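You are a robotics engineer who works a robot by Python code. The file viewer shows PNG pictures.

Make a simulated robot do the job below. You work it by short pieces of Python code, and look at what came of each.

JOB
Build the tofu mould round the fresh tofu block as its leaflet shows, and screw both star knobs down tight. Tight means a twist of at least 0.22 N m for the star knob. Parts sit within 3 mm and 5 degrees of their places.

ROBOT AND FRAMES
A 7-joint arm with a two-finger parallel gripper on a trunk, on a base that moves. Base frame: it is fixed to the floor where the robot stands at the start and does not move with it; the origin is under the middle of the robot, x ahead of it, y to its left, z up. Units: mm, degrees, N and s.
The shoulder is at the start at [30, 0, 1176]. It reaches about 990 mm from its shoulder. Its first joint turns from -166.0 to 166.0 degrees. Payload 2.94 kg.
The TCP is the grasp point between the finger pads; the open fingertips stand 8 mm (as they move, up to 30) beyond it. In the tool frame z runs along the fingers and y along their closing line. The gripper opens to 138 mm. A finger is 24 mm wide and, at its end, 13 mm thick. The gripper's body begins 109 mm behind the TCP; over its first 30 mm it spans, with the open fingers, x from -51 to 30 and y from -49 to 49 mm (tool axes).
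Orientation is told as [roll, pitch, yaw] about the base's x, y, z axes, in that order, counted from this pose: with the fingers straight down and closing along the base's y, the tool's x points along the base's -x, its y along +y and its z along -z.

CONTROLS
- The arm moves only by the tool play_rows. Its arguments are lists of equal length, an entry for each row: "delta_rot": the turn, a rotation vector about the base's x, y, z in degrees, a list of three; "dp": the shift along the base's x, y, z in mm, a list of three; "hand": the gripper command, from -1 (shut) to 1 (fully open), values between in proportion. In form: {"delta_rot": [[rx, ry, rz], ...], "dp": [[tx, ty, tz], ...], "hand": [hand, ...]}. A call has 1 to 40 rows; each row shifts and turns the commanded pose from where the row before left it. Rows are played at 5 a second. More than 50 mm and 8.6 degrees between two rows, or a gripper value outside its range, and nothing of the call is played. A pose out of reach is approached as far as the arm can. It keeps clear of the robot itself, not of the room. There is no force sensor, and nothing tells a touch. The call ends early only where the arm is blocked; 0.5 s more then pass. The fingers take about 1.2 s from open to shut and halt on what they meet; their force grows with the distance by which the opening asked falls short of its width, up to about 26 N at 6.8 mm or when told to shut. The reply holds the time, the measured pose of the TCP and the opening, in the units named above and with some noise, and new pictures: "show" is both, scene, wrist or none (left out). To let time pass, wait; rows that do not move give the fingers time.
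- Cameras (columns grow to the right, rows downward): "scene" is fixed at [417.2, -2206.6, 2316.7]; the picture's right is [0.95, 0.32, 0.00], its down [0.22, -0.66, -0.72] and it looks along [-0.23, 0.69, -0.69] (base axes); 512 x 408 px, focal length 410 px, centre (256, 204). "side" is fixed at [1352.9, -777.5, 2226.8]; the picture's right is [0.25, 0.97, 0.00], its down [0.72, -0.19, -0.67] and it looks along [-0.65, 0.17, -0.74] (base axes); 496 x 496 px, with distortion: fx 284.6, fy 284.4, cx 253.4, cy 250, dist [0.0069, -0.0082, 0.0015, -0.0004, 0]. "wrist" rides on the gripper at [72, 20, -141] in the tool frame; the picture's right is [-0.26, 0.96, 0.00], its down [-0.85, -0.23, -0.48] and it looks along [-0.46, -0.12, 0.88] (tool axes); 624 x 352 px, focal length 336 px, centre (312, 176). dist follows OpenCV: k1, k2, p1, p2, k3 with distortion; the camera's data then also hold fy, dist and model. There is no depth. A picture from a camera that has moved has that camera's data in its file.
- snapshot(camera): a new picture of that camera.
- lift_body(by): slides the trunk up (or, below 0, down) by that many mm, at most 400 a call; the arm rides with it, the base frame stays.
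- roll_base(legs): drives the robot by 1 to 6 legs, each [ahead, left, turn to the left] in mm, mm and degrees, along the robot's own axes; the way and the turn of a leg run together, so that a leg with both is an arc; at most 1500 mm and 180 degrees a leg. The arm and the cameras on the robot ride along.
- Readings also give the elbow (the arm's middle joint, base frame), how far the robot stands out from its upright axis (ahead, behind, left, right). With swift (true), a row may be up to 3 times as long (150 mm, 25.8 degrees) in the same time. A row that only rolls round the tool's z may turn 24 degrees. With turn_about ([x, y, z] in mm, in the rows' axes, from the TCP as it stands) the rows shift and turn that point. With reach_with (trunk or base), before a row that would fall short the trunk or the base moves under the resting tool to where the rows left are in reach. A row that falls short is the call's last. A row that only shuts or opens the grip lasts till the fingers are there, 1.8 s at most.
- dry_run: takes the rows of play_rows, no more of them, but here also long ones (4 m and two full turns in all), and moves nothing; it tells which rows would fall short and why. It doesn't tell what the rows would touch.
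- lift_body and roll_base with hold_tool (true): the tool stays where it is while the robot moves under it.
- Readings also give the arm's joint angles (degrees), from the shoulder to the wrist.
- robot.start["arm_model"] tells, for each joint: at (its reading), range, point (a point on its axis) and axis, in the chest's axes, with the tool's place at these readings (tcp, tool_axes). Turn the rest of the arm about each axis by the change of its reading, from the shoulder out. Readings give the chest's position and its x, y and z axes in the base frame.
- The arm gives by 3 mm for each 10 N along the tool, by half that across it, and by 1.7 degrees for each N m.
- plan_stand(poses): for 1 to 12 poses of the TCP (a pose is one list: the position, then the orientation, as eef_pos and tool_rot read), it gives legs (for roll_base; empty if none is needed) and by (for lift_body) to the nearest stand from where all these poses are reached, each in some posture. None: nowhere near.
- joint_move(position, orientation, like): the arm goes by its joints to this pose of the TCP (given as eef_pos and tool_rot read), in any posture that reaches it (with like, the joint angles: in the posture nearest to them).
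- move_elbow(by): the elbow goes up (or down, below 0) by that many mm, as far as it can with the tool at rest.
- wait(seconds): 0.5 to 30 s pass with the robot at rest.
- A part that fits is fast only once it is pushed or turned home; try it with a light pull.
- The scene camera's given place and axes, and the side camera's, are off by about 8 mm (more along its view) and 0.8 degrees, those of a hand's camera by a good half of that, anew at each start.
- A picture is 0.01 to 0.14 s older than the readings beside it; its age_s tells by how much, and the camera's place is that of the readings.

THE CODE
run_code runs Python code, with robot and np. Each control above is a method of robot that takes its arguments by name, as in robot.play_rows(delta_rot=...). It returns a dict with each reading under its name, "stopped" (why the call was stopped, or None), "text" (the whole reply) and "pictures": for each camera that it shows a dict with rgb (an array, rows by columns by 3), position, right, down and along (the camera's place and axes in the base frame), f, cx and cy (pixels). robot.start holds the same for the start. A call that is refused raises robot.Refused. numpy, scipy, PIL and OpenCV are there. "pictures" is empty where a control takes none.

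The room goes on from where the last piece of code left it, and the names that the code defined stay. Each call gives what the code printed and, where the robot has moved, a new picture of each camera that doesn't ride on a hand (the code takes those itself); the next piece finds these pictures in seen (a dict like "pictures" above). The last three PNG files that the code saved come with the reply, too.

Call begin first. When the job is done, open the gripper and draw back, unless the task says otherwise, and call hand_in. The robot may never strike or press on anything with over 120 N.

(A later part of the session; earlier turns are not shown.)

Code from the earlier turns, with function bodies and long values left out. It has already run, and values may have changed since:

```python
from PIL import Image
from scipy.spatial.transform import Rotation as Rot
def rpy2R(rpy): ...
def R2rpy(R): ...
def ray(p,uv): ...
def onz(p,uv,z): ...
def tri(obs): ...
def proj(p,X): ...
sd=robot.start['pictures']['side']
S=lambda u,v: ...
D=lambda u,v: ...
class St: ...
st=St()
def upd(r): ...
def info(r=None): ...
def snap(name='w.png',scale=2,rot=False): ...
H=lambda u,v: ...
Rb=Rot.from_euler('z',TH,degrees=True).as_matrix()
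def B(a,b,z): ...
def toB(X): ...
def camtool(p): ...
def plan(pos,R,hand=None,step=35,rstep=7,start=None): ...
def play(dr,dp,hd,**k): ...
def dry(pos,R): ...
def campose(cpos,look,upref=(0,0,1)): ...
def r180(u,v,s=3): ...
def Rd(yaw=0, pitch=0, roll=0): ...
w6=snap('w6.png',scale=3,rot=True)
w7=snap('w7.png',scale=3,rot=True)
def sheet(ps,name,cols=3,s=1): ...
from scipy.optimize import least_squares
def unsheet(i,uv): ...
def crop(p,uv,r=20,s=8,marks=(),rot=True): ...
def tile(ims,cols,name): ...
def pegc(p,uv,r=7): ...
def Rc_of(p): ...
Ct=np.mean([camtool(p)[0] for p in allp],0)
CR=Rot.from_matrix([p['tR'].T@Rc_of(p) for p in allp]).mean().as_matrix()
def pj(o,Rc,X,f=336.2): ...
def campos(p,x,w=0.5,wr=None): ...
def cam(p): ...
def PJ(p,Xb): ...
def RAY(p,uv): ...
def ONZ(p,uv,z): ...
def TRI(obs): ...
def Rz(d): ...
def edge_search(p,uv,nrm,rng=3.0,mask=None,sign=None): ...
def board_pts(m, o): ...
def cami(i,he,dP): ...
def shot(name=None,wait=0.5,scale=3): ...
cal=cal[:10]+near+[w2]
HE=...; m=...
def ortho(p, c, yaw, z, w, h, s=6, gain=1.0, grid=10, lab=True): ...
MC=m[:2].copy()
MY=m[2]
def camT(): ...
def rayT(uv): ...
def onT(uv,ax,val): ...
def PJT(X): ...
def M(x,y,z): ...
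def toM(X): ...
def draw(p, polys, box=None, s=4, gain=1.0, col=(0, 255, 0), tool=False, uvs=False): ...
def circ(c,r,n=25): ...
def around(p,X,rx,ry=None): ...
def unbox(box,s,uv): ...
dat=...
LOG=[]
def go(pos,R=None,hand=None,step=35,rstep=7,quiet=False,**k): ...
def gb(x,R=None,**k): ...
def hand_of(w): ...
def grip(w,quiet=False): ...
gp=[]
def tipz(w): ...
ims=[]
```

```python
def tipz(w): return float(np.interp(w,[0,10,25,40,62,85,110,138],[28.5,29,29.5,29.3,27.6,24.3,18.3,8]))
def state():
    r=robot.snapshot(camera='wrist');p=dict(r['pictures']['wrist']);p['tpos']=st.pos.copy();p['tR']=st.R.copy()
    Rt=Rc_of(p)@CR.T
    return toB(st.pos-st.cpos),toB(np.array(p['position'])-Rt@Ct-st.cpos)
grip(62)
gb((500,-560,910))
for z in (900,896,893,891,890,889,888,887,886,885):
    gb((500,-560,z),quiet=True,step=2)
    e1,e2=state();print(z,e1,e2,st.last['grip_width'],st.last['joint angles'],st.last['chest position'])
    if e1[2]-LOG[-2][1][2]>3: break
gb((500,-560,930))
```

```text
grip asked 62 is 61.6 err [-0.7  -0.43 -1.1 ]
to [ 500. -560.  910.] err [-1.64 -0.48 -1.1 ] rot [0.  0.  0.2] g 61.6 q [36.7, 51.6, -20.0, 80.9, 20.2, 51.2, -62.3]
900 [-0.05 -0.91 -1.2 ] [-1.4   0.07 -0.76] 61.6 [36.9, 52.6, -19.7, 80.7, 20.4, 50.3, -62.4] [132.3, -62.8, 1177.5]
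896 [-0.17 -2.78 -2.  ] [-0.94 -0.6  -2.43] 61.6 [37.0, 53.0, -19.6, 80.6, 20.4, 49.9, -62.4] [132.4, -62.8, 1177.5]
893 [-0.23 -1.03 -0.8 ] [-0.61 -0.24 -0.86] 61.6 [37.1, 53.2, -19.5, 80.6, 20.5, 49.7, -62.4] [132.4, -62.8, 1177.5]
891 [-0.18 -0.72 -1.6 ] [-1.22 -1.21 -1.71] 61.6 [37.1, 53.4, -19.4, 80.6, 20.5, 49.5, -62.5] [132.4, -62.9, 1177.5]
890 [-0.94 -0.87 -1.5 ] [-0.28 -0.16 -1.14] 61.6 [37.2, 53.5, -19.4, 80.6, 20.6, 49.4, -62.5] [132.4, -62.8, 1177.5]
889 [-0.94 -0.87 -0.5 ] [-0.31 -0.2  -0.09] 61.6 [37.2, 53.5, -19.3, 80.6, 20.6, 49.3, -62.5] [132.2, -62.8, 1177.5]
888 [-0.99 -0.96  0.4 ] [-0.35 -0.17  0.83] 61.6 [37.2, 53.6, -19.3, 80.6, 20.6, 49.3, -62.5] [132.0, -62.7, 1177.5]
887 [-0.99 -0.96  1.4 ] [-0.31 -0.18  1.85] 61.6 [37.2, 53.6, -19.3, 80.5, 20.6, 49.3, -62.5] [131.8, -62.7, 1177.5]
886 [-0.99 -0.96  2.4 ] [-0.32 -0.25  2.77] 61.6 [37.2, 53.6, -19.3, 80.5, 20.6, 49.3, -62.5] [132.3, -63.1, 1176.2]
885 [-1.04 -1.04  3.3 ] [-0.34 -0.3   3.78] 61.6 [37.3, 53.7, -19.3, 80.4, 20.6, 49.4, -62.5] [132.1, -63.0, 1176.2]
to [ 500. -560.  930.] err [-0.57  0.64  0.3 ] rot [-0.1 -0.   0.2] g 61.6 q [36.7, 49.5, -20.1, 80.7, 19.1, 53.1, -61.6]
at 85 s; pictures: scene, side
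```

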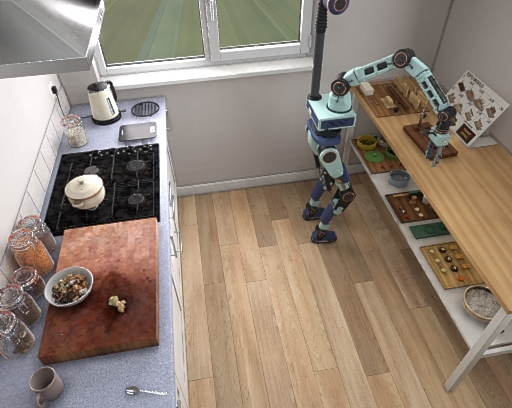

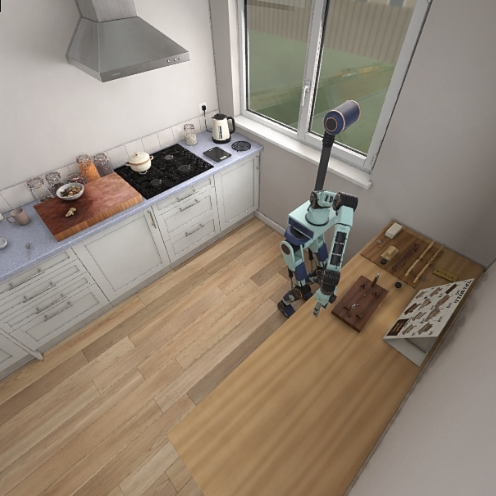

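```python
def tipz(w): return float(np.interp(w,[0,10,25,40,62,85,110,138],[29,29.5,30,29.8,28.4,24.8,18.6,8]))
def resync(n=4,amp=4):
    # average the readings over a few small moves in free air, and take that as the commanded pose's true value
    E=[];Q=[];c=st.cpos.copy()
    for i in range(n):
        go(c+[0,0,amp*((i+1+n)%2)],quiet=True)
        e1,e2=state();E+=[e1,e2];Q.append(Rot.from_matrix(st.R@st.cR.T).as_rotvec())
    e=np.mean(E,0);q=np.mean(Q,0)
    st.cpos=st.cpos+Rb@e;st.cR=Rot.from_rotvec(q).as_matrix()@st.cR
    print('resync',e,toB(np.degrees(q)),'sd',np.std(E,0))
def basepos():
    r=st.last;c=toB(r['chest position']);print('chest B',c,'heading',np.degrees(np.arctan2(r['chest axes'][0][1],r['chest axes'][0][0])),'trunk',r['trunk travel left (down, up)']);return c
def drive(a,b):
    r=st.last;c=np.array(r['chest position']);ax=np.array(r['chest axes'])
    d=ax@(B(a,b,c[2])-c)
    r=upd(robot.roll_base(legs=[[float(d[0]),float(d[1]),0]]))
    if r['stopped']: print('STOPPED',r['stopped'])
    st.cpos=st.pos.copy();st.cR=st.R.copy();basepos()
gb((500,-560,1100));gb((560,-150,1130),Rd(0),hand=hand_of(90))
basepos()
drive(105,85)
resync()
Image.fromarray(robot.snapshot(camera='scene')['pictures']['scene']['rgb']).crop((310,0,470,130)).resize((960,780),Image.LANCZOS).save('s.png')
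```

```text
to [ 500. -560. 1100.] err [-1.44 -0.94 -1.9 ] rot [-0.2 -0.   0.2] g 61.6 q [36.0, 37.9, -22.4, 71.8, 14.1, 72.9, -58.0]
to [ 560. -150. 1130.] err [-0.62  0.34 -1.4 ] rot [-0.2  0.1  0. ] g 89.9 q [-7.9, 13.3, -14.0, 102.4, 3.2, 64.8, -6.9]
chest B [  86.06 -119.28 1175.5 ] heading 29.3668047128356 trunk [-396.0, 57.0]
chest B [ 103.7    86.01 1175.7 ] heading 29.371797773128456 trunk [-396.0, 58.0]
resync [-0.38 -0.09 -0.08] [0.1  0.   0.15] sd [0.65 0.83 0.64]
at 94 s; pictures: scene, side, s.png
```

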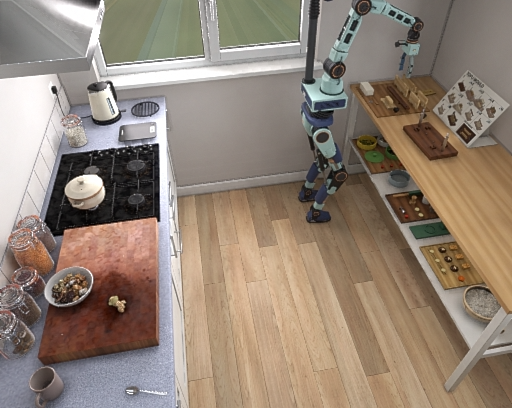

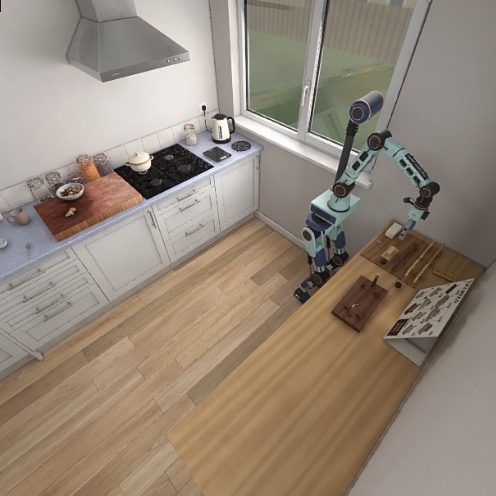

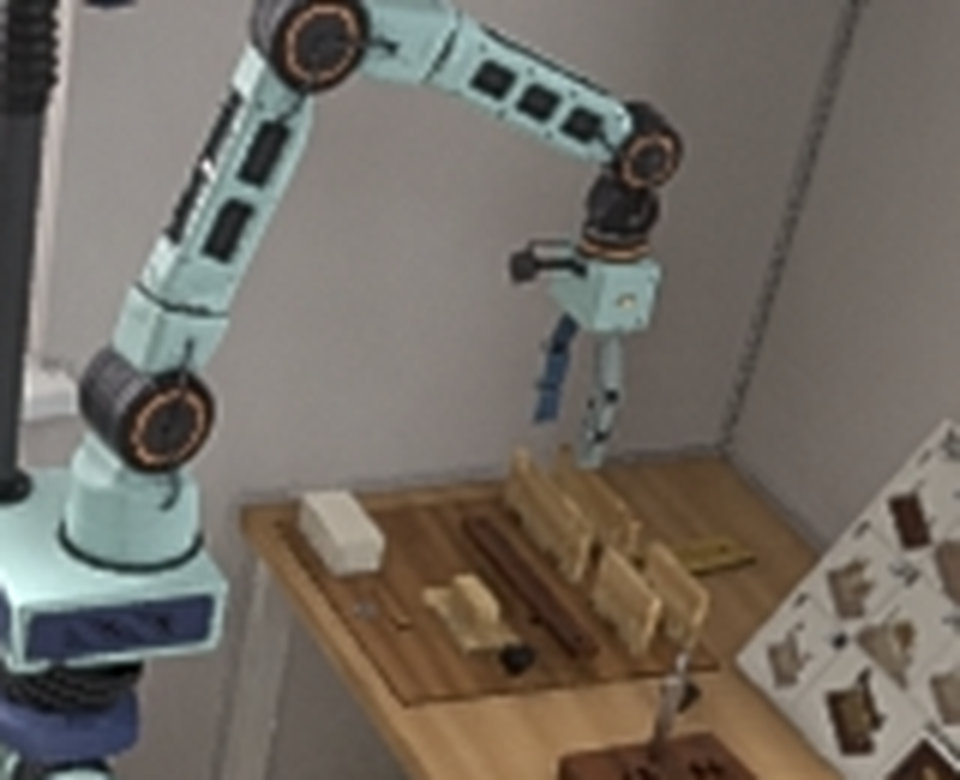

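```python
grip(138)
pl=[]
for x,R in [((780,185,1060),Rd(0,-3)),((820,190,1000),Rd(0,-8)),((800,120,1010),Rd(40,-5)),((790,80,1030),Rd(0,0))]:
    t=dry(B(*x),R)
    if 'every' not in t: print(x,t);continue
    gb(x,R);pl.append(shot())
sheet(pl,'g.png',2,1)
```

```text
grip asked 138 is 137.4 err [-0.24 -0.82  0.28]
to [ 780.  185. 1060.] err [0.37 0.07 1.6 ] rot [-0.3  -0.1   0.08] g 137.4 q [-13.0, 48.7, -9.2, 56.3, 6.7, 72.4, 5.6]
to [ 820.  190. 1000.] err [ 0.39 -1.61 -0.3 ] rot [-0.   0.4  0. ] g 137.4 q [-12.6, 55.8, -8.9, 53.5, 6.9, 63.6, 5.8]
to [ 800.  120. 1010.] err [ 1.86 -0.12  0.9 ] rot [0.22 0.05 0.02] g 137.4 q [-0.5, 52.8, 1.4, 56.8, 2.4, 66.6, -39.3]
to [ 790.   80. 1030.] err [ 1.5  -0.45  0.  ] rot [-0.  -0.1 -0.4] g 137.4 q [-2.5, 53.8, -7.8, 51.8, 6.5, 74.7, -3.2]
at 104 s; pictures: scene, side, g.png
```

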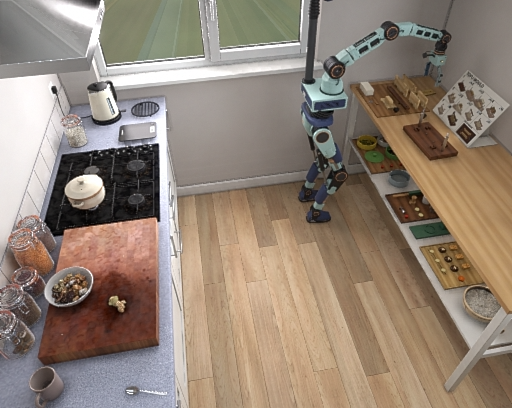

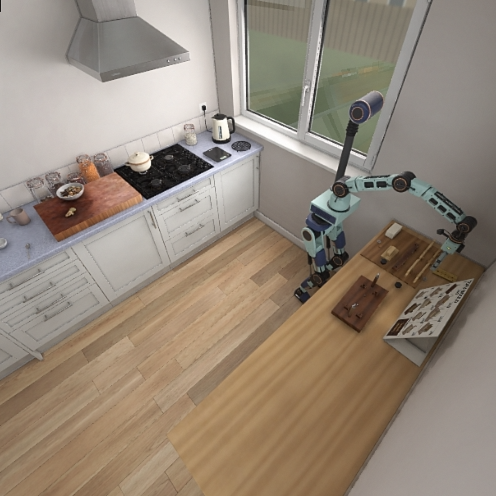

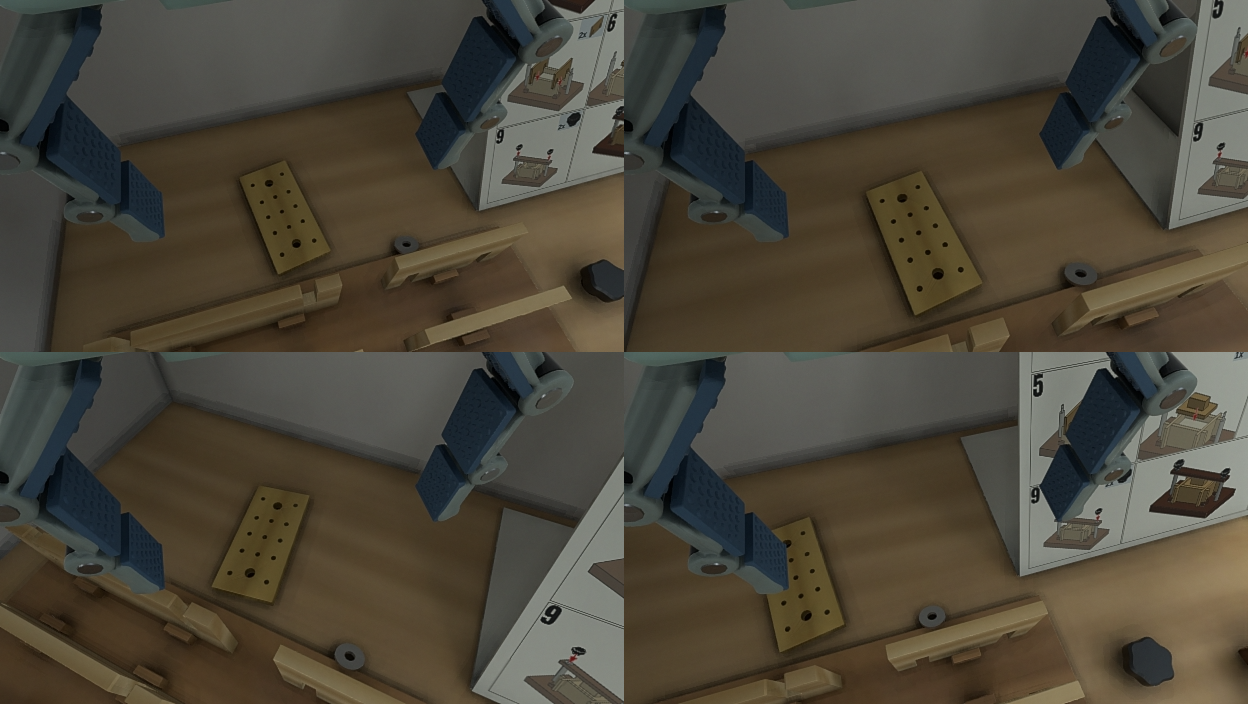

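```python
def us(i,uv,cols=2): return np.array([624-(uv[0]-624*(i%cols)),352-(uv[1]-352*(i//cols))],float)
def dark(p,uv,r=4):
    for _ in range(2):
        u,v=int(uv[0]),int(uv[1]);c=p['rgb'][v-r:v+r+1,u-r:u+r+1].astype(float).sum(2)
        bg=np.median(np.r_[c[0],c[-1],c[:,0],c[:,-1]]);w=np.clip(bg*.85-c,0,bg*.35)
        yy,xx=np.mgrid[-r:r+1,-r:r+1];uv=np.array([u+.5+(w*xx).sum()/w.sum(),v+.5+(w*yy).sum()/w.sum()])
    return uv
hs={'far':[(268,183),(902,198),(277,506)],'near':[(296,244),(937,274),(250,573),(806,616)]}
hh={}
for k,l in hs.items():
    X,res=TRI([(pl[i],dark(pl[i],us(i,uv),8)) for i,uv in enumerate(l)]+[(w6,dark(w6,r180(*{'far':(614,218),'near':(621,349)}[k]),6))]);print(k,X,res);hh[k]=X
    print([ONZ(pl[i],dark(pl[i],us(i,uv),8),868)[:2] for i,uv in enumerate(l)])
pc=(hh['far']+hh['near'])/2;d=hh['far']-hh['near'];py=np.degrees(np.arctan2(d[1],d[0]));print(pc,py,np.linalg.norm(d))
print('washer',*TRI([(pl[i],us(i,uv)) for i,uv in enumerate([(406,244),(1081,273),(349,656),(931,616)])]))
tile([ortho(p,pc,py,868,80,140,5,2.0) for p in pl[:3]],3,'o.png')
```

```text
far [897.44 200.69 868.25] [0.4  0.46 1.03 1.09]
[array([897.43, 200.31]), array([897.88, 201.08]), array([898.2 , 201.89])]
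near [818.27 188.04 868.22] [0.56 0.27 1.06 0.22 1.  ]
[array([818.22, 187.49]), array([818.43, 188.28]), array([818.9 , 189.19]), array([818.56, 188.2 ])]
[857.86 194.36 868.24] 9.076917194394268 80.18008232088715
washer [786.91  78.96 869.77] [0.3  0.15 0.26 0.3 ]
at 104 s; pictures: o.png
```

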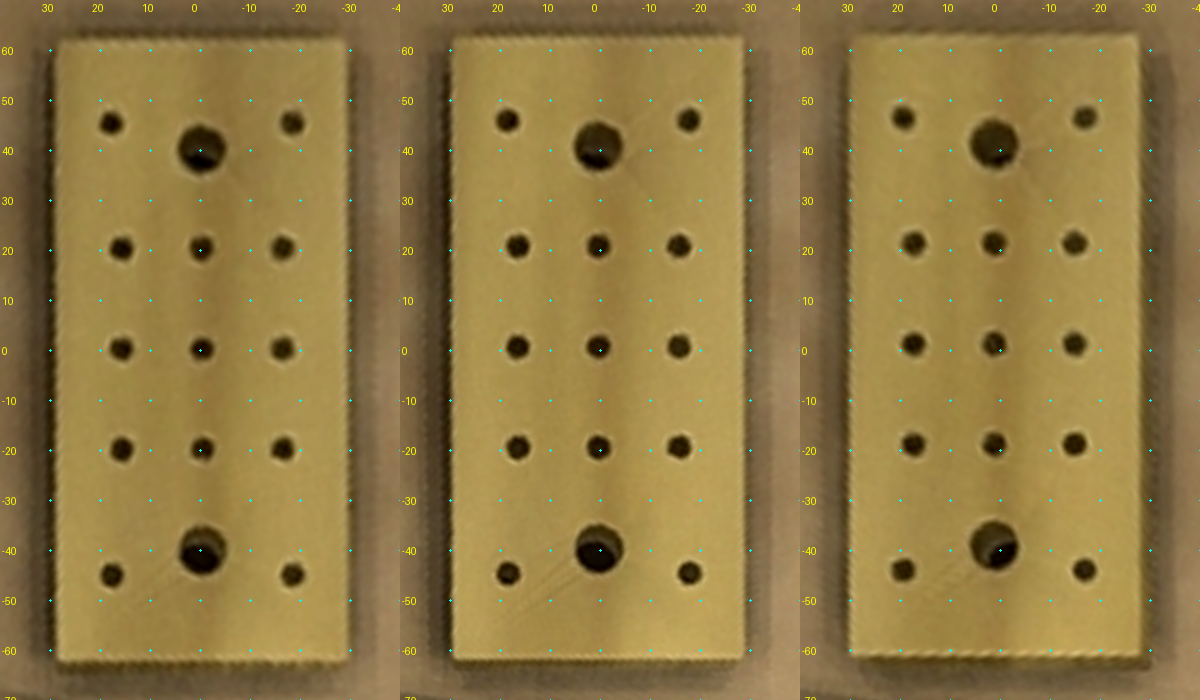

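```python
def tcp_for(tip,R,w): return np.asarray(tip,float)-toB(R[:,2])*tipz(w)
Rp=Rd(9.1,-6)
tip=np.array([858.0,194.3,862.5])+Rz(9.1)@[-12,0,0]
Pp=tcp_for(tip,Rp,58)
print(Pp,dry(B(*Pp),Rp),dry(B(*(Pp+[-10,0,110])),Rp))
gb(Pp+[-10,0,115],Rp,hand=hand_of(80))
gb(Pp+[0,0,25],Rp);resync()
gb(Pp+[0,0,15],Rp)
p=shot()
def rect(c,yaw,lx,ly,z=None):
    c=np.array(c,float)
    if z is not None: c=np.array([c[0],c[1],z])
    return c+np.array([[1,1,0],[1,-1,0],[-1,-1,0],[-1,1,0],[1,1,0]])*[lx/2,ly/2,0]@Rz(yaw).T
Image.fromarray(draw(p,[rect((858,194.3,868.5),9.1,124,58)],(130,20,500,352),3,1.7)).save('o.png')
```

```text
[843.19 191.93 891.  ] every row is in reach every row is in reach
to [ 833.19  191.93 1006.  ] err [ 0.89 -1.53  1.1 ] rot [-0.13  0.18 -0.11] g 80.8 q [-10.1, 61.0, -5.5, 41.7, 5.1, 71.7, -2.2]
to [843.19 191.93 916.  ] err [-0.12  0.46 -1.1 ] rot [-0.03  0.2  -0.1 ] g 80.8 q [-9.8, 69.5, -5.1, 40.0, 5.2, 64.9, -2.2]
resync [ 0.15  0.22 -0.42] [-0.03  0.17 -0.1 ] sd [0.66 0.48 0.38]
to [843.19 191.93 906.  ] err [ 0.42 -1.67  0.3 ] rot [-0.17 -0.23 -0.22] g 80.8 q [-9.9, 69.3, -5.1, 42.0, 5.1, 62.6, -2.3]
at 110 s; pictures: scene, side, o.png
```

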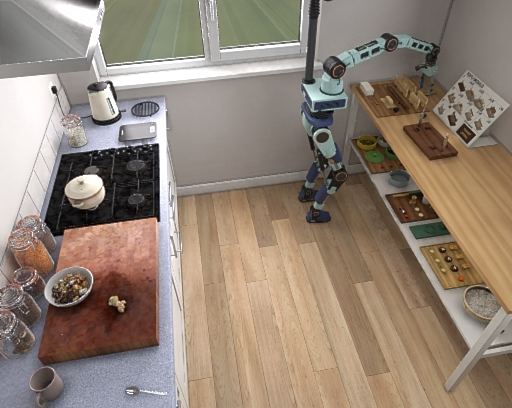

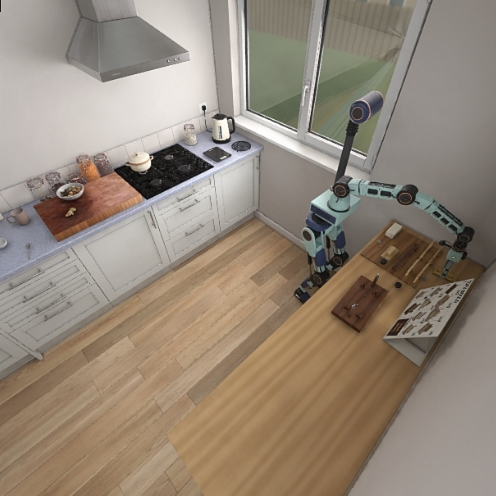

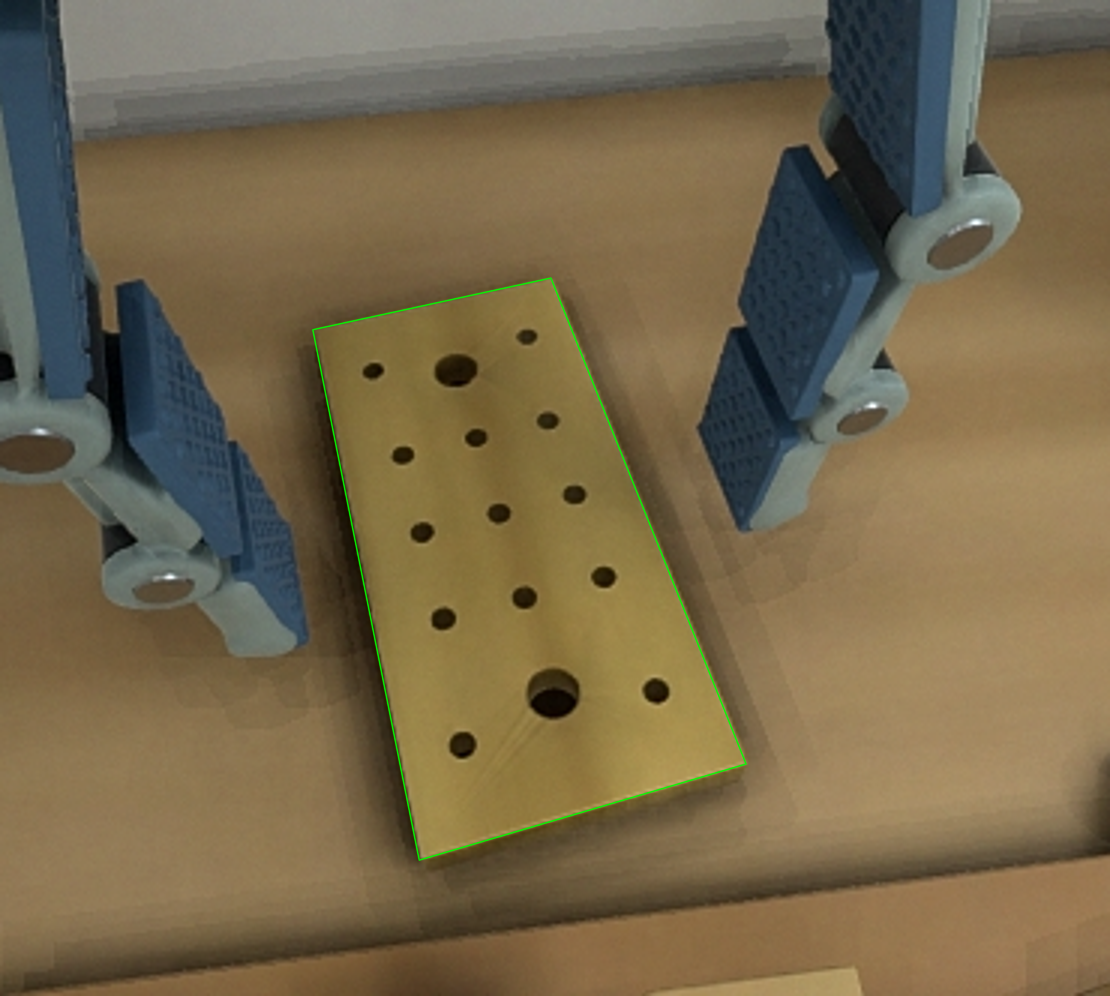

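```python
gb(Pp,Rp,step=8)
grip(66);grip(48)
pg0=shot()
gb(Pp+[0,0,20],Rp,step=8)
pg1=shot()
HOL=np.array([(x,y,0) for x in (-20,0,20) for y in (-16,0,16)]+[(x,y,0) for x in (-45,45) for y in (-18,18)],float)
def pnpT(p,obj,uv,t0,R0_):
    o,Rc=camT()
    f=lambda x:(pj(o,Rc,obj@(Rot.from_rotvec(x[3:]).as_matrix()@R0_).T+t0+x[:3])-uv).ravel()
    s=least_squares(f,np.zeros(6),loss='soft_l1',f_scale=.3)
    return t0+s.x[:3],Rot.from_rotvec(s.x[3:]).as_matrix()@R0_,np.sqrt(np.mean(s.fun**2))
def toTool(c,Rw,P,R): # bench-frame object pose to the tool frame; P bench TCP, R base tool rotation
    RbT=Rb.T@R;return RbT.T@(np.asarray(c,float)-P),RbT.T@Rw
tP,RP=toTool((858,194.3,868.5),Rz(9.1),Pp,Rp);print(tP)
def platepose(p):
    uv=np.array([dark(p,q,6) for q in PJT(HOL@RP.T+tP)]);t,R,e=pnpT(p,HOL,uv,tP,RP)
    print('plate in tool',t,'turn vs plan',Rot.from_matrix(RP.T@R).as_rotvec(degrees=True),'rms',e);return t,R
platepose(pg0);platepose(pg1)
Image.fromarray(draw(pg1,[rect((0,0,0),0,124,58)@RP.T+tP],(130,20,500,352),2,1.7,tool=True)).save('o.png')
```

```text
to [843.19 191.93 891.  ] err [-0.07 -1.51  1.1 ] rot [-0.17 -0.23 -0.22] g 80.8 q [-9.9, 70.5, -5.0, 42.0, 5.1, 61.4, -2.3]
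grip asked 66 is 66.4 err [-0.07 -1.51  1.1 ]
grip asked 48 is 58.0 err [-0.11 -1.6   1.2 ]
to [843.19 191.93 911.  ] err [ 0.29 -0.45  1.6 ] rot [-0.16 -0.23  0.28] g 58.0 q [-9.8, 69.1, -4.9, 41.5, 5.0, 63.4, -2.7]
[-12.56   0.    23.94]
plate in tool [-12.16   0.56  23.16] turn vs plan [ 0.22  0.35 -0.24] rms 0.04018461482895878
plate in tool [-12.17   0.56  23.17] turn vs plan [ 0.19  0.35 -0.24] rms 0.0408219937581325
at 114 s; pictures: scene, side, o.png
```

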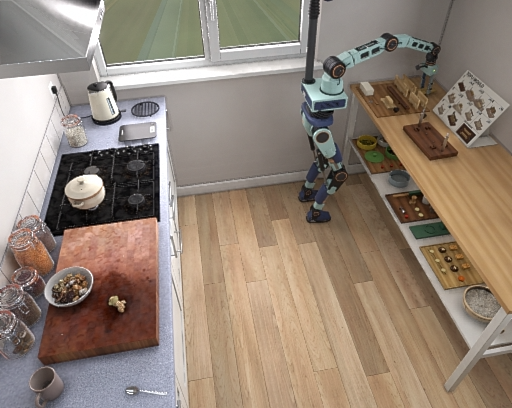

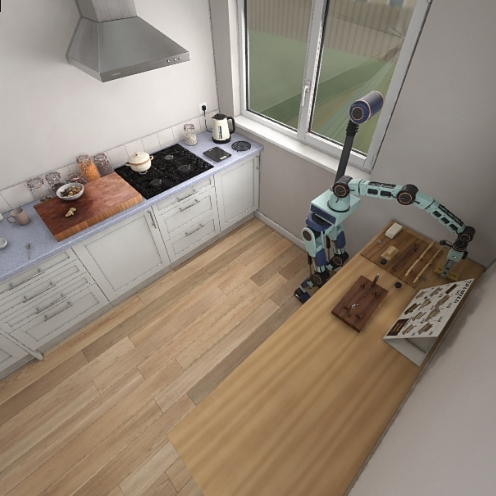

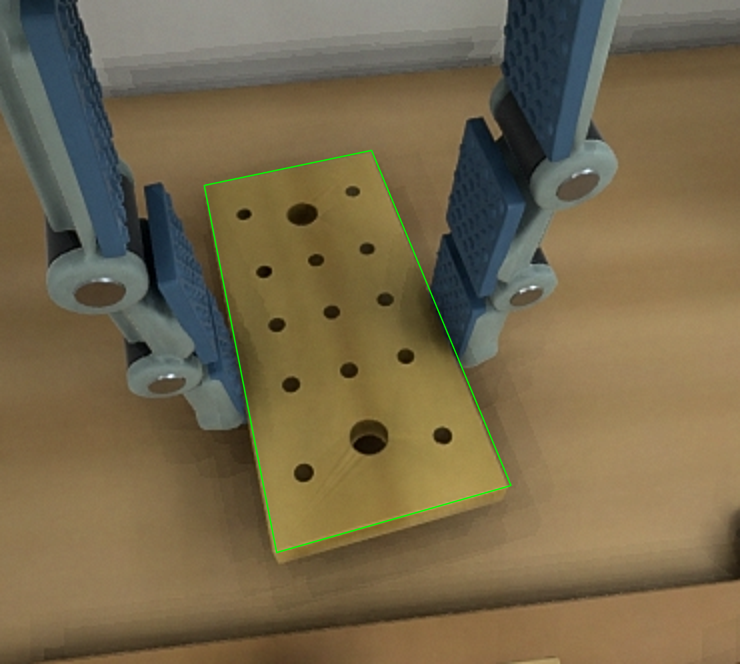

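```python
tP1,RP1=platepose(pg1)
gb(Pp+[-10,0,115],Rp,step=25)
gb((600,60,1100),Rp,step=30)
drive(100,-230)
def place_pose(c,Rw,t,Ro):
    RbT=Rw@Ro.T;return np.asarray(c,float)-RbT@t,Rb@RbT
Pm,Rm_=place_pose(M(0,0,898.5),Rz(MY+90),tP1,RP1);print(Pm,R2rpy(Rm_))
gb((Pm[0],Pm[1],1100),Rm_,rstep=6)
resync()
gb(Pm+[0,0,50],Rm_,step=20)
def locate(p,mask=None,show=False,prior=1.0):
    # camera pose against the board's outline; returns the true-minus-read shift (bench frame) and turn
    p.pop('fix',None);o0,Rc0=campos(p,HE);tp=p['tpos'];x=np.zeros(6)
    def cm(x):
        Q=Rot.from_rotvec(Rb@x[3:],degrees=True).as_matrix();return tp+Q@(o0-tp)+Rb@x[:3],Q@Rc0
    mm=np.r_[MC,MY,m[3:6],865]
    for it in range(3):
        o,Rc=cm(x);P,d=board_pts(mm,toB(o));P=np.concatenate([P,P+d*3,P-d*3]);d=np.tile(d,(3,1))
        uv=pj(o,Rc,P@Rb.T);t=pj(o,Rc,(P+d)@Rb.T)-uv;t/=np.linalg.norm(t,axis=1)[:,None];n=np.stack([-t[:,1],t[:,0]],1)
        c=pj(o,Rc,B(mm[0],mm[1],mm[5]));n*=np.sign(((uv-c)*n).sum(1))[:,None]
        e,ok,g=edge_search(p,uv,n,5 if it==0 else 2,mask,sign=1)
        ol=toM(toB(o));Pl=toM(P);ok&=P[:,2]>880
        ok&=~((np.abs(np.abs(Pl[:,0])-m[3]/2)<.01)&(ol[0]*np.sign(Pl[:,0])>m[3]/2-12))
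        ok&=~((np.abs(np.abs(Pl[:,1])-m[4]/2)<.01)&(ol[1]*np.sign(Pl[:,1])>m[4]/2-12))
        sm=lambda q:p['sm'][np.clip(q[:,1].astype(int),0,351),np.clip(q[:,0].astype(int),0,623)]
        ci,co=sm(e-3*n),sm(e+3*n)
        ok&=(ci[:,0]>ci[:,1]*1.15)&(co[:,0]>co[:,2]*1.3)&(co[:,1]>ci[:,1]*1.25)&(ci[:,1]<ci[:,2]*1.7)
        def f(x):
            r=(((pj(*cm(x),P@Rb.T)-e)*n).sum(1))[ok]/.5;r=np.sign(r)*np.sqrt(np.log1p(r*r))
            return np.r_[r,x[:3]/(.6*prior),x[3:]/(.08*prior)]
        s=least_squares(f,x);x=s.x
    sd=np.sqrt(np.diag(np.linalg.inv(s.jac.T@s.jac)))
    p['fix']=cm(x)
    o,Rc=p['fix'];oT,RT=camT();Rt=Rc@RT.T;Pt=o-Rt@oT
    p['true']=(toB(Pt),Rt)
    print('locate n',ok.sum(),'med',round(float(np.median(np.abs(s.fun[:-6])))*.5,2),'shift',x,'sd',sd[:3],'| true-cmd',toB(Pt-st.cpos),toB(Rot.from_matrix(Rt@st.cR.T).as_rotvec(degrees=True)))
    return p['true']
def objpose(p,t,Ro):
    Pt,Rt=p['true'];RbT=Rb.T@Rt;return Pt+RbT@t,RbT@Ro
def report(p,t,Ro,yaw):
    c,Rw=objpose(p,t,Ro);e=toM(c);er=Rot.from_matrix(Rz(MY).T@Rw@Rz(MY+yaw).T@Rz(MY)).as_rotvec(degrees=True);print('object in mould frame',e,'turn',er);return e,er
p=shot();locate(p);t,Ro=platepose(p);report(p,t,Ro,90)
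def brackets():
    o=[]
    for sx in (1,-1):
        for sy in (1,-1): o.append(np.array([M(sx*x,sy*y,904.5) for x,y in [(30.5,80),(30.5,95.7),(42,95.7),(42,80)]]))
    return o
Image.fromarray(draw(p,brackets()+[rect(M(0,0,890),MY,169.2,319.2),circ(M(0,40,898),4),circ(M(0,-40,898),4)],(130,0,500,352),3,1.2)).save('o.png')
```

```text
plate in tool [-12.17   0.56  23.17] turn vs plan [ 0.19  0.35 -0.24] rms 0.0408219937581325
to [ 833.19  191.93 1006.  ] err [-0.73  0.29  1.9 ] rot [-0.29 -0.05  0.37] g 58.0 q [-10.1, 60.2, -5.0, 43.2, 4.5, 70.6, -2.4]
to [ 600.   60. 1100.] err [ 0.91 -0.46  0.2 ] rot [-0.16 -0.23  0.38] g 58.0 q [-3.6, 13.8, -9.2, 106.4, 4.4, 54.0, -16.6]
chest B [  98.65 -231.67 1174.7 ] heading 29.197633158996762 trunk [-395.0, 58.0]
[ 613.35 -353.5   920.18] [ -0.2   -6.35 122.57]
to [ 613.35 -353.5  1100.  ] err [-0.66  1.76  0.2 ] rot [ 0.06 -0.2  -0.1 ] g 58.0 q [19.4, 23.6, 2.5, 92.1, 5.6, 66.3, -112.8]
resync [-1.58  2.65 -0.78] [ 0.06 -0.2  -0.2 ] sd [0.93 0.71 0.64]
to [ 613.35 -353.5   970.18] err [ 0.21 -2.04  0.52] rot [0.05 0.1  0.54] g 58.0 q [20.4, 34.2, 3.4, 98.8, 5.5, 49.4, -115.0]
locate n 124 med 0.04 shift [ 0.68 -0.49 -0.45 -0.01 -0.01 -0.03] sd [0.14 0.32 0.1 ] | true-cmd [ 0.51 -1.01  0.59] [ 0.01 -0.04  0.35]
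plate in tool [-12.18   0.59  23.23] turn vs plan [ 0.25  0.35 -0.23] rms 0.03982060740474094
object in mould frame [  0.35  -1.03 949.03] turn [0.   0.02 0.36]
at 129 s; pictures: scene, side, o.png
```

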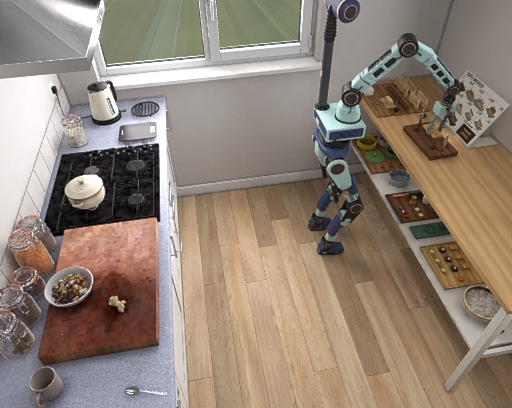

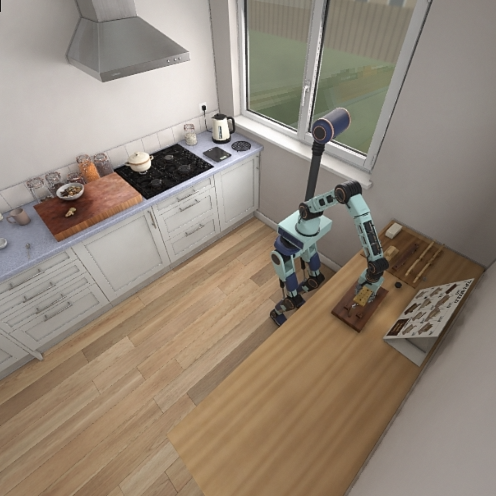

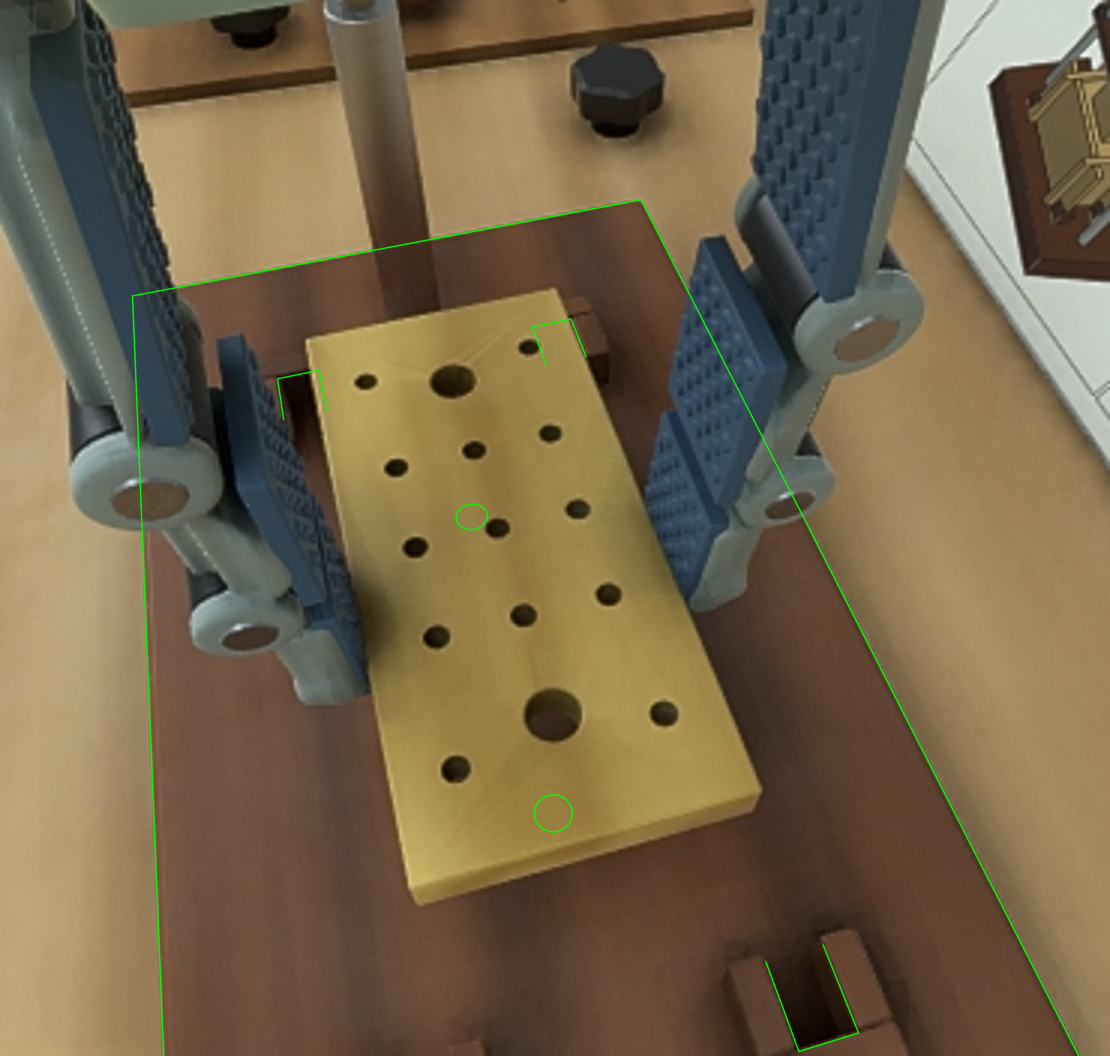

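```python
def nudge(p,t,Ro,c,Rw,gain=1.0,rot=True,quiet=True,step=6):
    # shift the command so that the held object goes from its seen pose to (c,Rw)
    Pt,Rt=p['true'];Pw,Rw_=place_pose(c,Rw,t,Ro)
    if not rot:
        co,_=objpose(p,t,Ro);return go(st.cpos+Rb@(np.asarray(c)-co)*gain,st.cR,quiet=quiet,step=step)
    dR=Rot.from_rotvec(Rot.from_matrix(Rw_@Rt.T).as_rotvec()*gain).as_matrix()
    return go(st.cpos+Rb@(Pw-Pt)*gain,dR@st.cR,quiet=quiet,step=step)
for i in range(3):
    nudge(p,t,Ro,M(0,0,911),Rz(MY+90))
    p=shot();locate(p);t,Ro=platepose(p);e,er=report(p,t,Ro,90)
    if np.abs(e[:2]).max()<.35 and abs(er[2])<.25: break
Image.fromarray(draw(p,brackets()+[rect(M(0,0,890),MY,169.2,319.2),circ(M(0,40,898),4),circ(M(0,-40,898),4)],(130,0,500,352),3,1.2)).save('o.png')
```

```text
locate n 128 med 0.03 shift [ 0.29 -0.37 -0.02 -0.03 -0.02  0.05] sd [0.1  0.31 0.07] | true-cmd [ 0.64 -0.2   0.81] [0.06 0.02 0.2 ]
plate in tool [-12.17   0.59  23.22] turn vs plan [ 0.23  0.35 -0.23] rms 0.04144909958921252
object in mould frame [  0.19   0.81 911.24] turn [ 0.05  0.03 -0.15]
locate n 128 med 0.03 shift [ 0.43 -0.19 -0.59 -0.05 -0.02  0.07] sd [0.1  0.32 0.07] | true-cmd [ 0.62 -0.53  0.95] [0.12 0.05 0.04]
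plate in tool [-12.18   0.59  23.24] turn vs plan [ 0.22  0.35 -0.23] rms 0.041783821093256984
object in mould frame [ -0.01  -0.29 911.14] turn [ 0.07  0.02 -0.16]
at 133 s; pictures: scene, side, o.png
```

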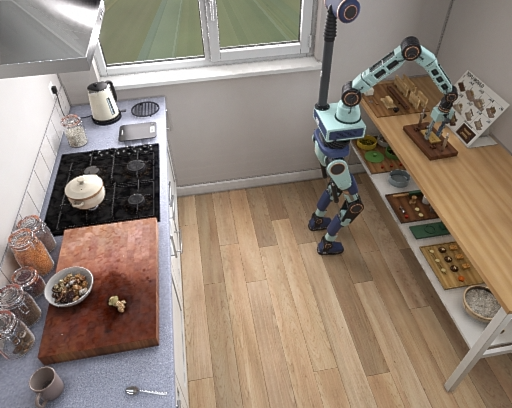

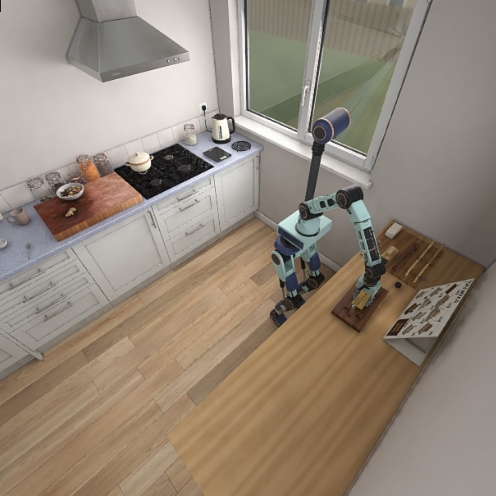

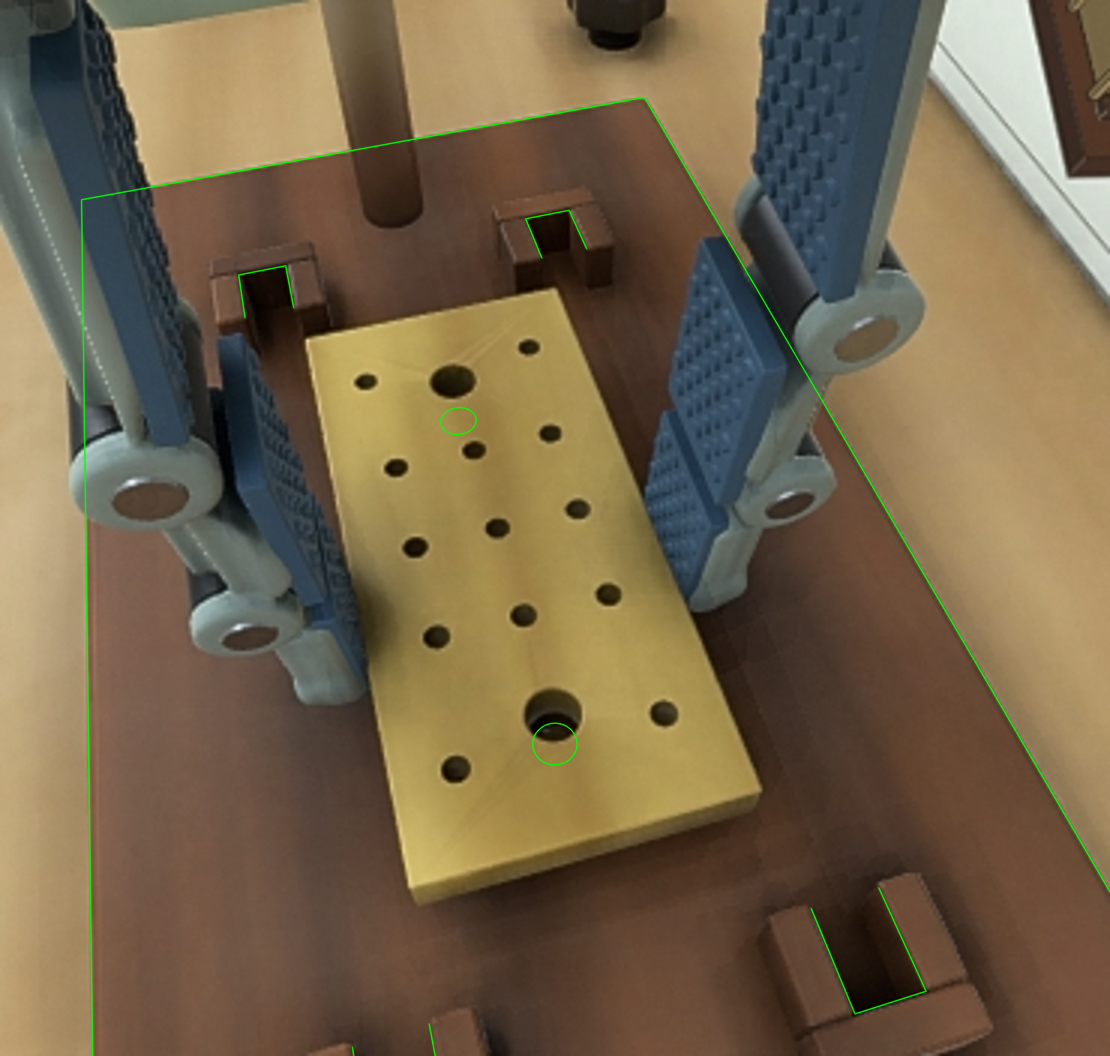

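```python
def rel(d,**k): return go(st.cpos+B(*d),st.cR,quiet=True,**k)
for dz in (-4,-3,-3,-2,-1.5):
    rel((0,0,dz),step=2)
    p=shot();locate(p);t,Ro=platepose(p);e,er=report(p,t,Ro,90)
    if toB(p['true'][0]@Rb.T-st.cpos)[2]>2.5: break
Image.fromarray(draw(p,[circ(M(0,40,898),4),circ(M(0,-40,898),4)],(200,60,420,320),3,1.2)).save('o.png')
```

```text
locate n 128 med 0.04 shift [ 0.45 -0.62  0.01 -0.06 -0.02  0.06] sd [0.09 0.31 0.07] | true-cmd [ 0.58 -0.5   0.93] [0.12 0.05 0.05]
plate in tool [-12.18   0.59  23.22] turn vs plan [ 0.21  0.35 -0.23] rms 0.038932846119196014
object in mould frame [ -0.05  -0.26 907.14] turn [ 0.07  0.01 -0.15]
locate n 128 med 0.04 shift [-0.48 -0.1  -0.55 -0.06 -0.    0.03] sd [0.09 0.31 0.07] | true-cmd [ 0.56 -0.37  0.65] [0.1  0.03 0.03]
plate in tool [-12.18   0.58  23.23] turn vs plan [ 0.22  0.36 -0.23] rms 0.038669652125149
object in mould frame [ -0.05  -0.13 903.85] turn [ 0.04 -0.   -0.17]
locate n 129 med 0.03 shift [-0.22 -0.77 -0.1  -0.04 -0.   -0.04] sd [0.09 0.31 0.07] | true-cmd [ 0.64 -0.7   1.72] [ 0.   -0.01  0.06]
plate in tool [-12.18   0.58  23.22] turn vs plan [ 0.23  0.42 -0.22] rms 0.046515465807757374
object in mould frame [  0.02  -0.51 901.9 ] turn [-0.12 -0.02 -0.14]
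locate n 129 med 0.04 shift [-0.2  -0.87 -0.18 -0.07  0.02 -0.06] sd [0.09 0.31 0.07] | true-cmd [ 0.67 -0.81  3.63] [ 0.09 -0.03  0.1 ]
plate in tool [-12.2    0.58  23.24] turn vs plan [ 0.25  0.45 -0.21] rms 0.04211749276920046
object in mould frame [  0.04  -0.56 901.81] turn [-0.07 -0.03 -0.09]
at 137 s; pictures: scene, side, o.png
```

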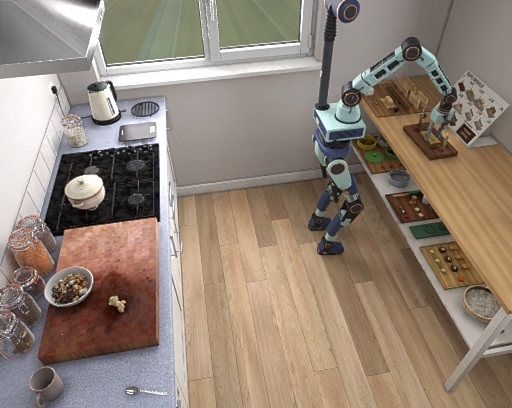

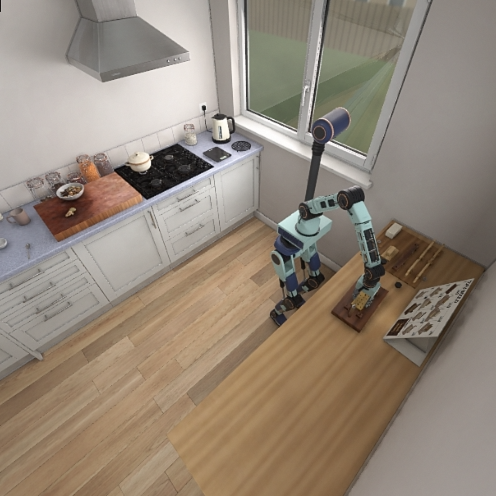

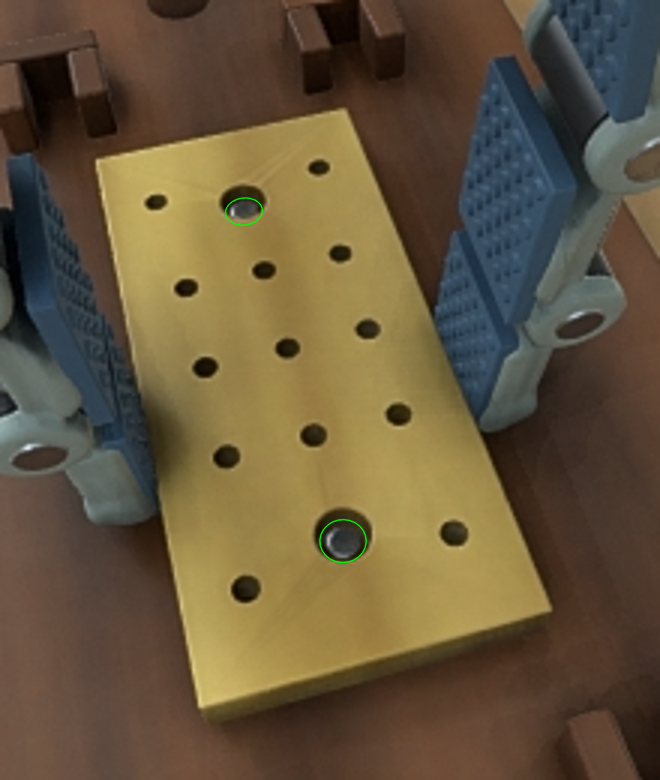

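```python
ims=[]
for q in (w7,w6,pl[2]):
    ims.append(draw(q,[(rect((858,194.3,z),9.1,124,58),c,False) for z,c in [(868.5,(0,255,0)),(858.5,(255,0,0))]],around(q,np.array([858,194.3,864])+Rz(9.1)@[-62,-22,0],16),12,1.8))
ims.append(draw(p,[(rect((0,0,z),0,124,58)@Ro.T+t,c,True) for z,c in [(0,(0,255,0)),(-10,(255,0,0))]],(255,278,287,310),12,1.3))
tile(ims,4,'o.png')
print([np.linalg.inv(Ro)@(onT(dark(p,q,12),2,PP[2])-t) for q,PP in [(PJT(Ro@[x,0,0]+t),Ro@[x,0,0]+t) for x in (40,-40)]])
```

```text
[array([40.02,  0.02,  0.  ]), array([-40.  ,   0.02,   0.  ])]
at 137 s; pictures: o.png
```

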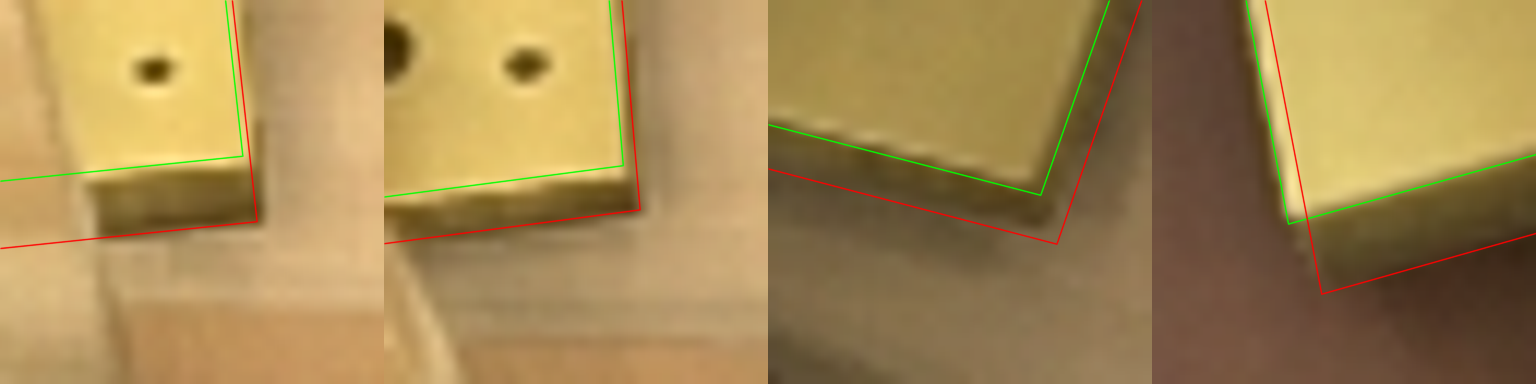

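```python
for dz in (-2,-2):
    rel((0,0,dz),step=2)
    p=shot();locate(p);t,Ro=platepose(p);e,er=report(p,t,Ro,90)
```

```text
locate n 129 med 0.03 shift [-0.21 -0.86 -0.2  -0.07  0.02 -0.07] sd [0.09 0.32 0.07] | true-cmd [ 0.66 -0.78  5.63] [ 0.1  -0.04  0.09]
plate in tool [-12.19   0.58  23.22] turn vs plan [ 0.26  0.5  -0.21] rms 0.03950139171225996
object in mould frame [  0.04  -0.54 901.83] turn [-0.11 -0.03 -0.09]
locate n 129 med 0.04 shift [-0.25 -0.8  -0.21 -0.06  0.02 -0.06] sd [0.09 0.32 0.07] | true-cmd [ 0.68 -0.78  7.59] [ 0.13 -0.04  0.1 ]
plate in tool [-12.18   0.59  23.2 ] turn vs plan [ 0.27  0.53 -0.21] rms 0.04027564932936312
object in mould frame [  0.06  -0.54 901.82] turn [-0.11 -0.02 -0.08]
at 139 s; pictures: scene, side
```

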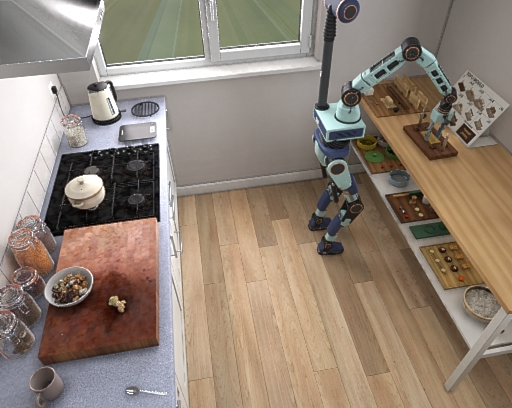

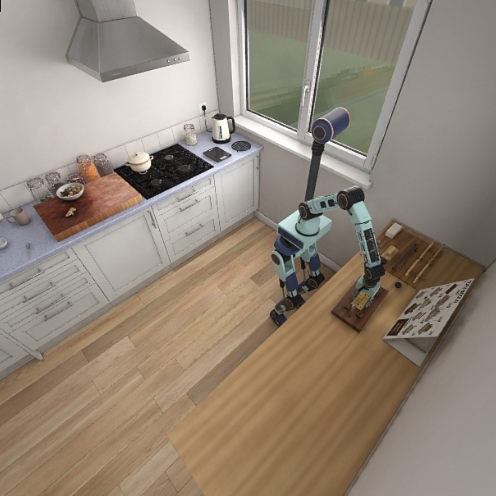

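```python
rel((0,0,6.5),step=3)
grip(75)
rel((0,0,30),step=15)
go(st.cpos+[0,0,130],Rd(MY+90))
gb((540,-339,1080),Rd(15,0),hand=1)
gb((500,-339,985),Rd(15,-20))
p=shot();locate(p)
Image.fromarray(draw(p,[(rect(M(0,0,z),MY,58,124),c,False) for z,c in [(901.5,(0,255,0)),(891.5,(255,0,0))]],around(p,M(0,0,895),130,70),5,1.2)).save('o.png')
```

```text
grip asked 75 is 75.5 err [ 0.86 -1.57  1.18]
to [ 612.73 -353.3  1082.42] err [-0.57 -2.49  0.78] rot [-0.12  0.29 -0.02] g 75.5 q [14.4, 23.7, -0.1, 94.6, -0.2, 62.0, -107.5]
to [ 540. -339. 1080.] err [-0.84 -2.05  1.4 ] rot [-0.12  0.07  0.  ] g 137.9 q [4.0, 13.3, -12.5, 110.6, 3.3, 56.5, -32.9]
to [ 500. -339.  985.] err [-0.79 -0.48  0.6 ] rot [-0.04 -0.22  0.17] g 137.9 q [22.0, 10.6, -3.8, 138.3, 41.8, 20.5, -78.6]
locate n 134 med 0.06 shift [-0.36 -0.69  0.23 -0.05 -0.   -0.  ] sd [0.33 0.24 0.13] | true-cmd [-0.57 -0.81  1.01] [-0.03  0.03  0.23]
at 147 s; pictures: scene, side, o.png
```

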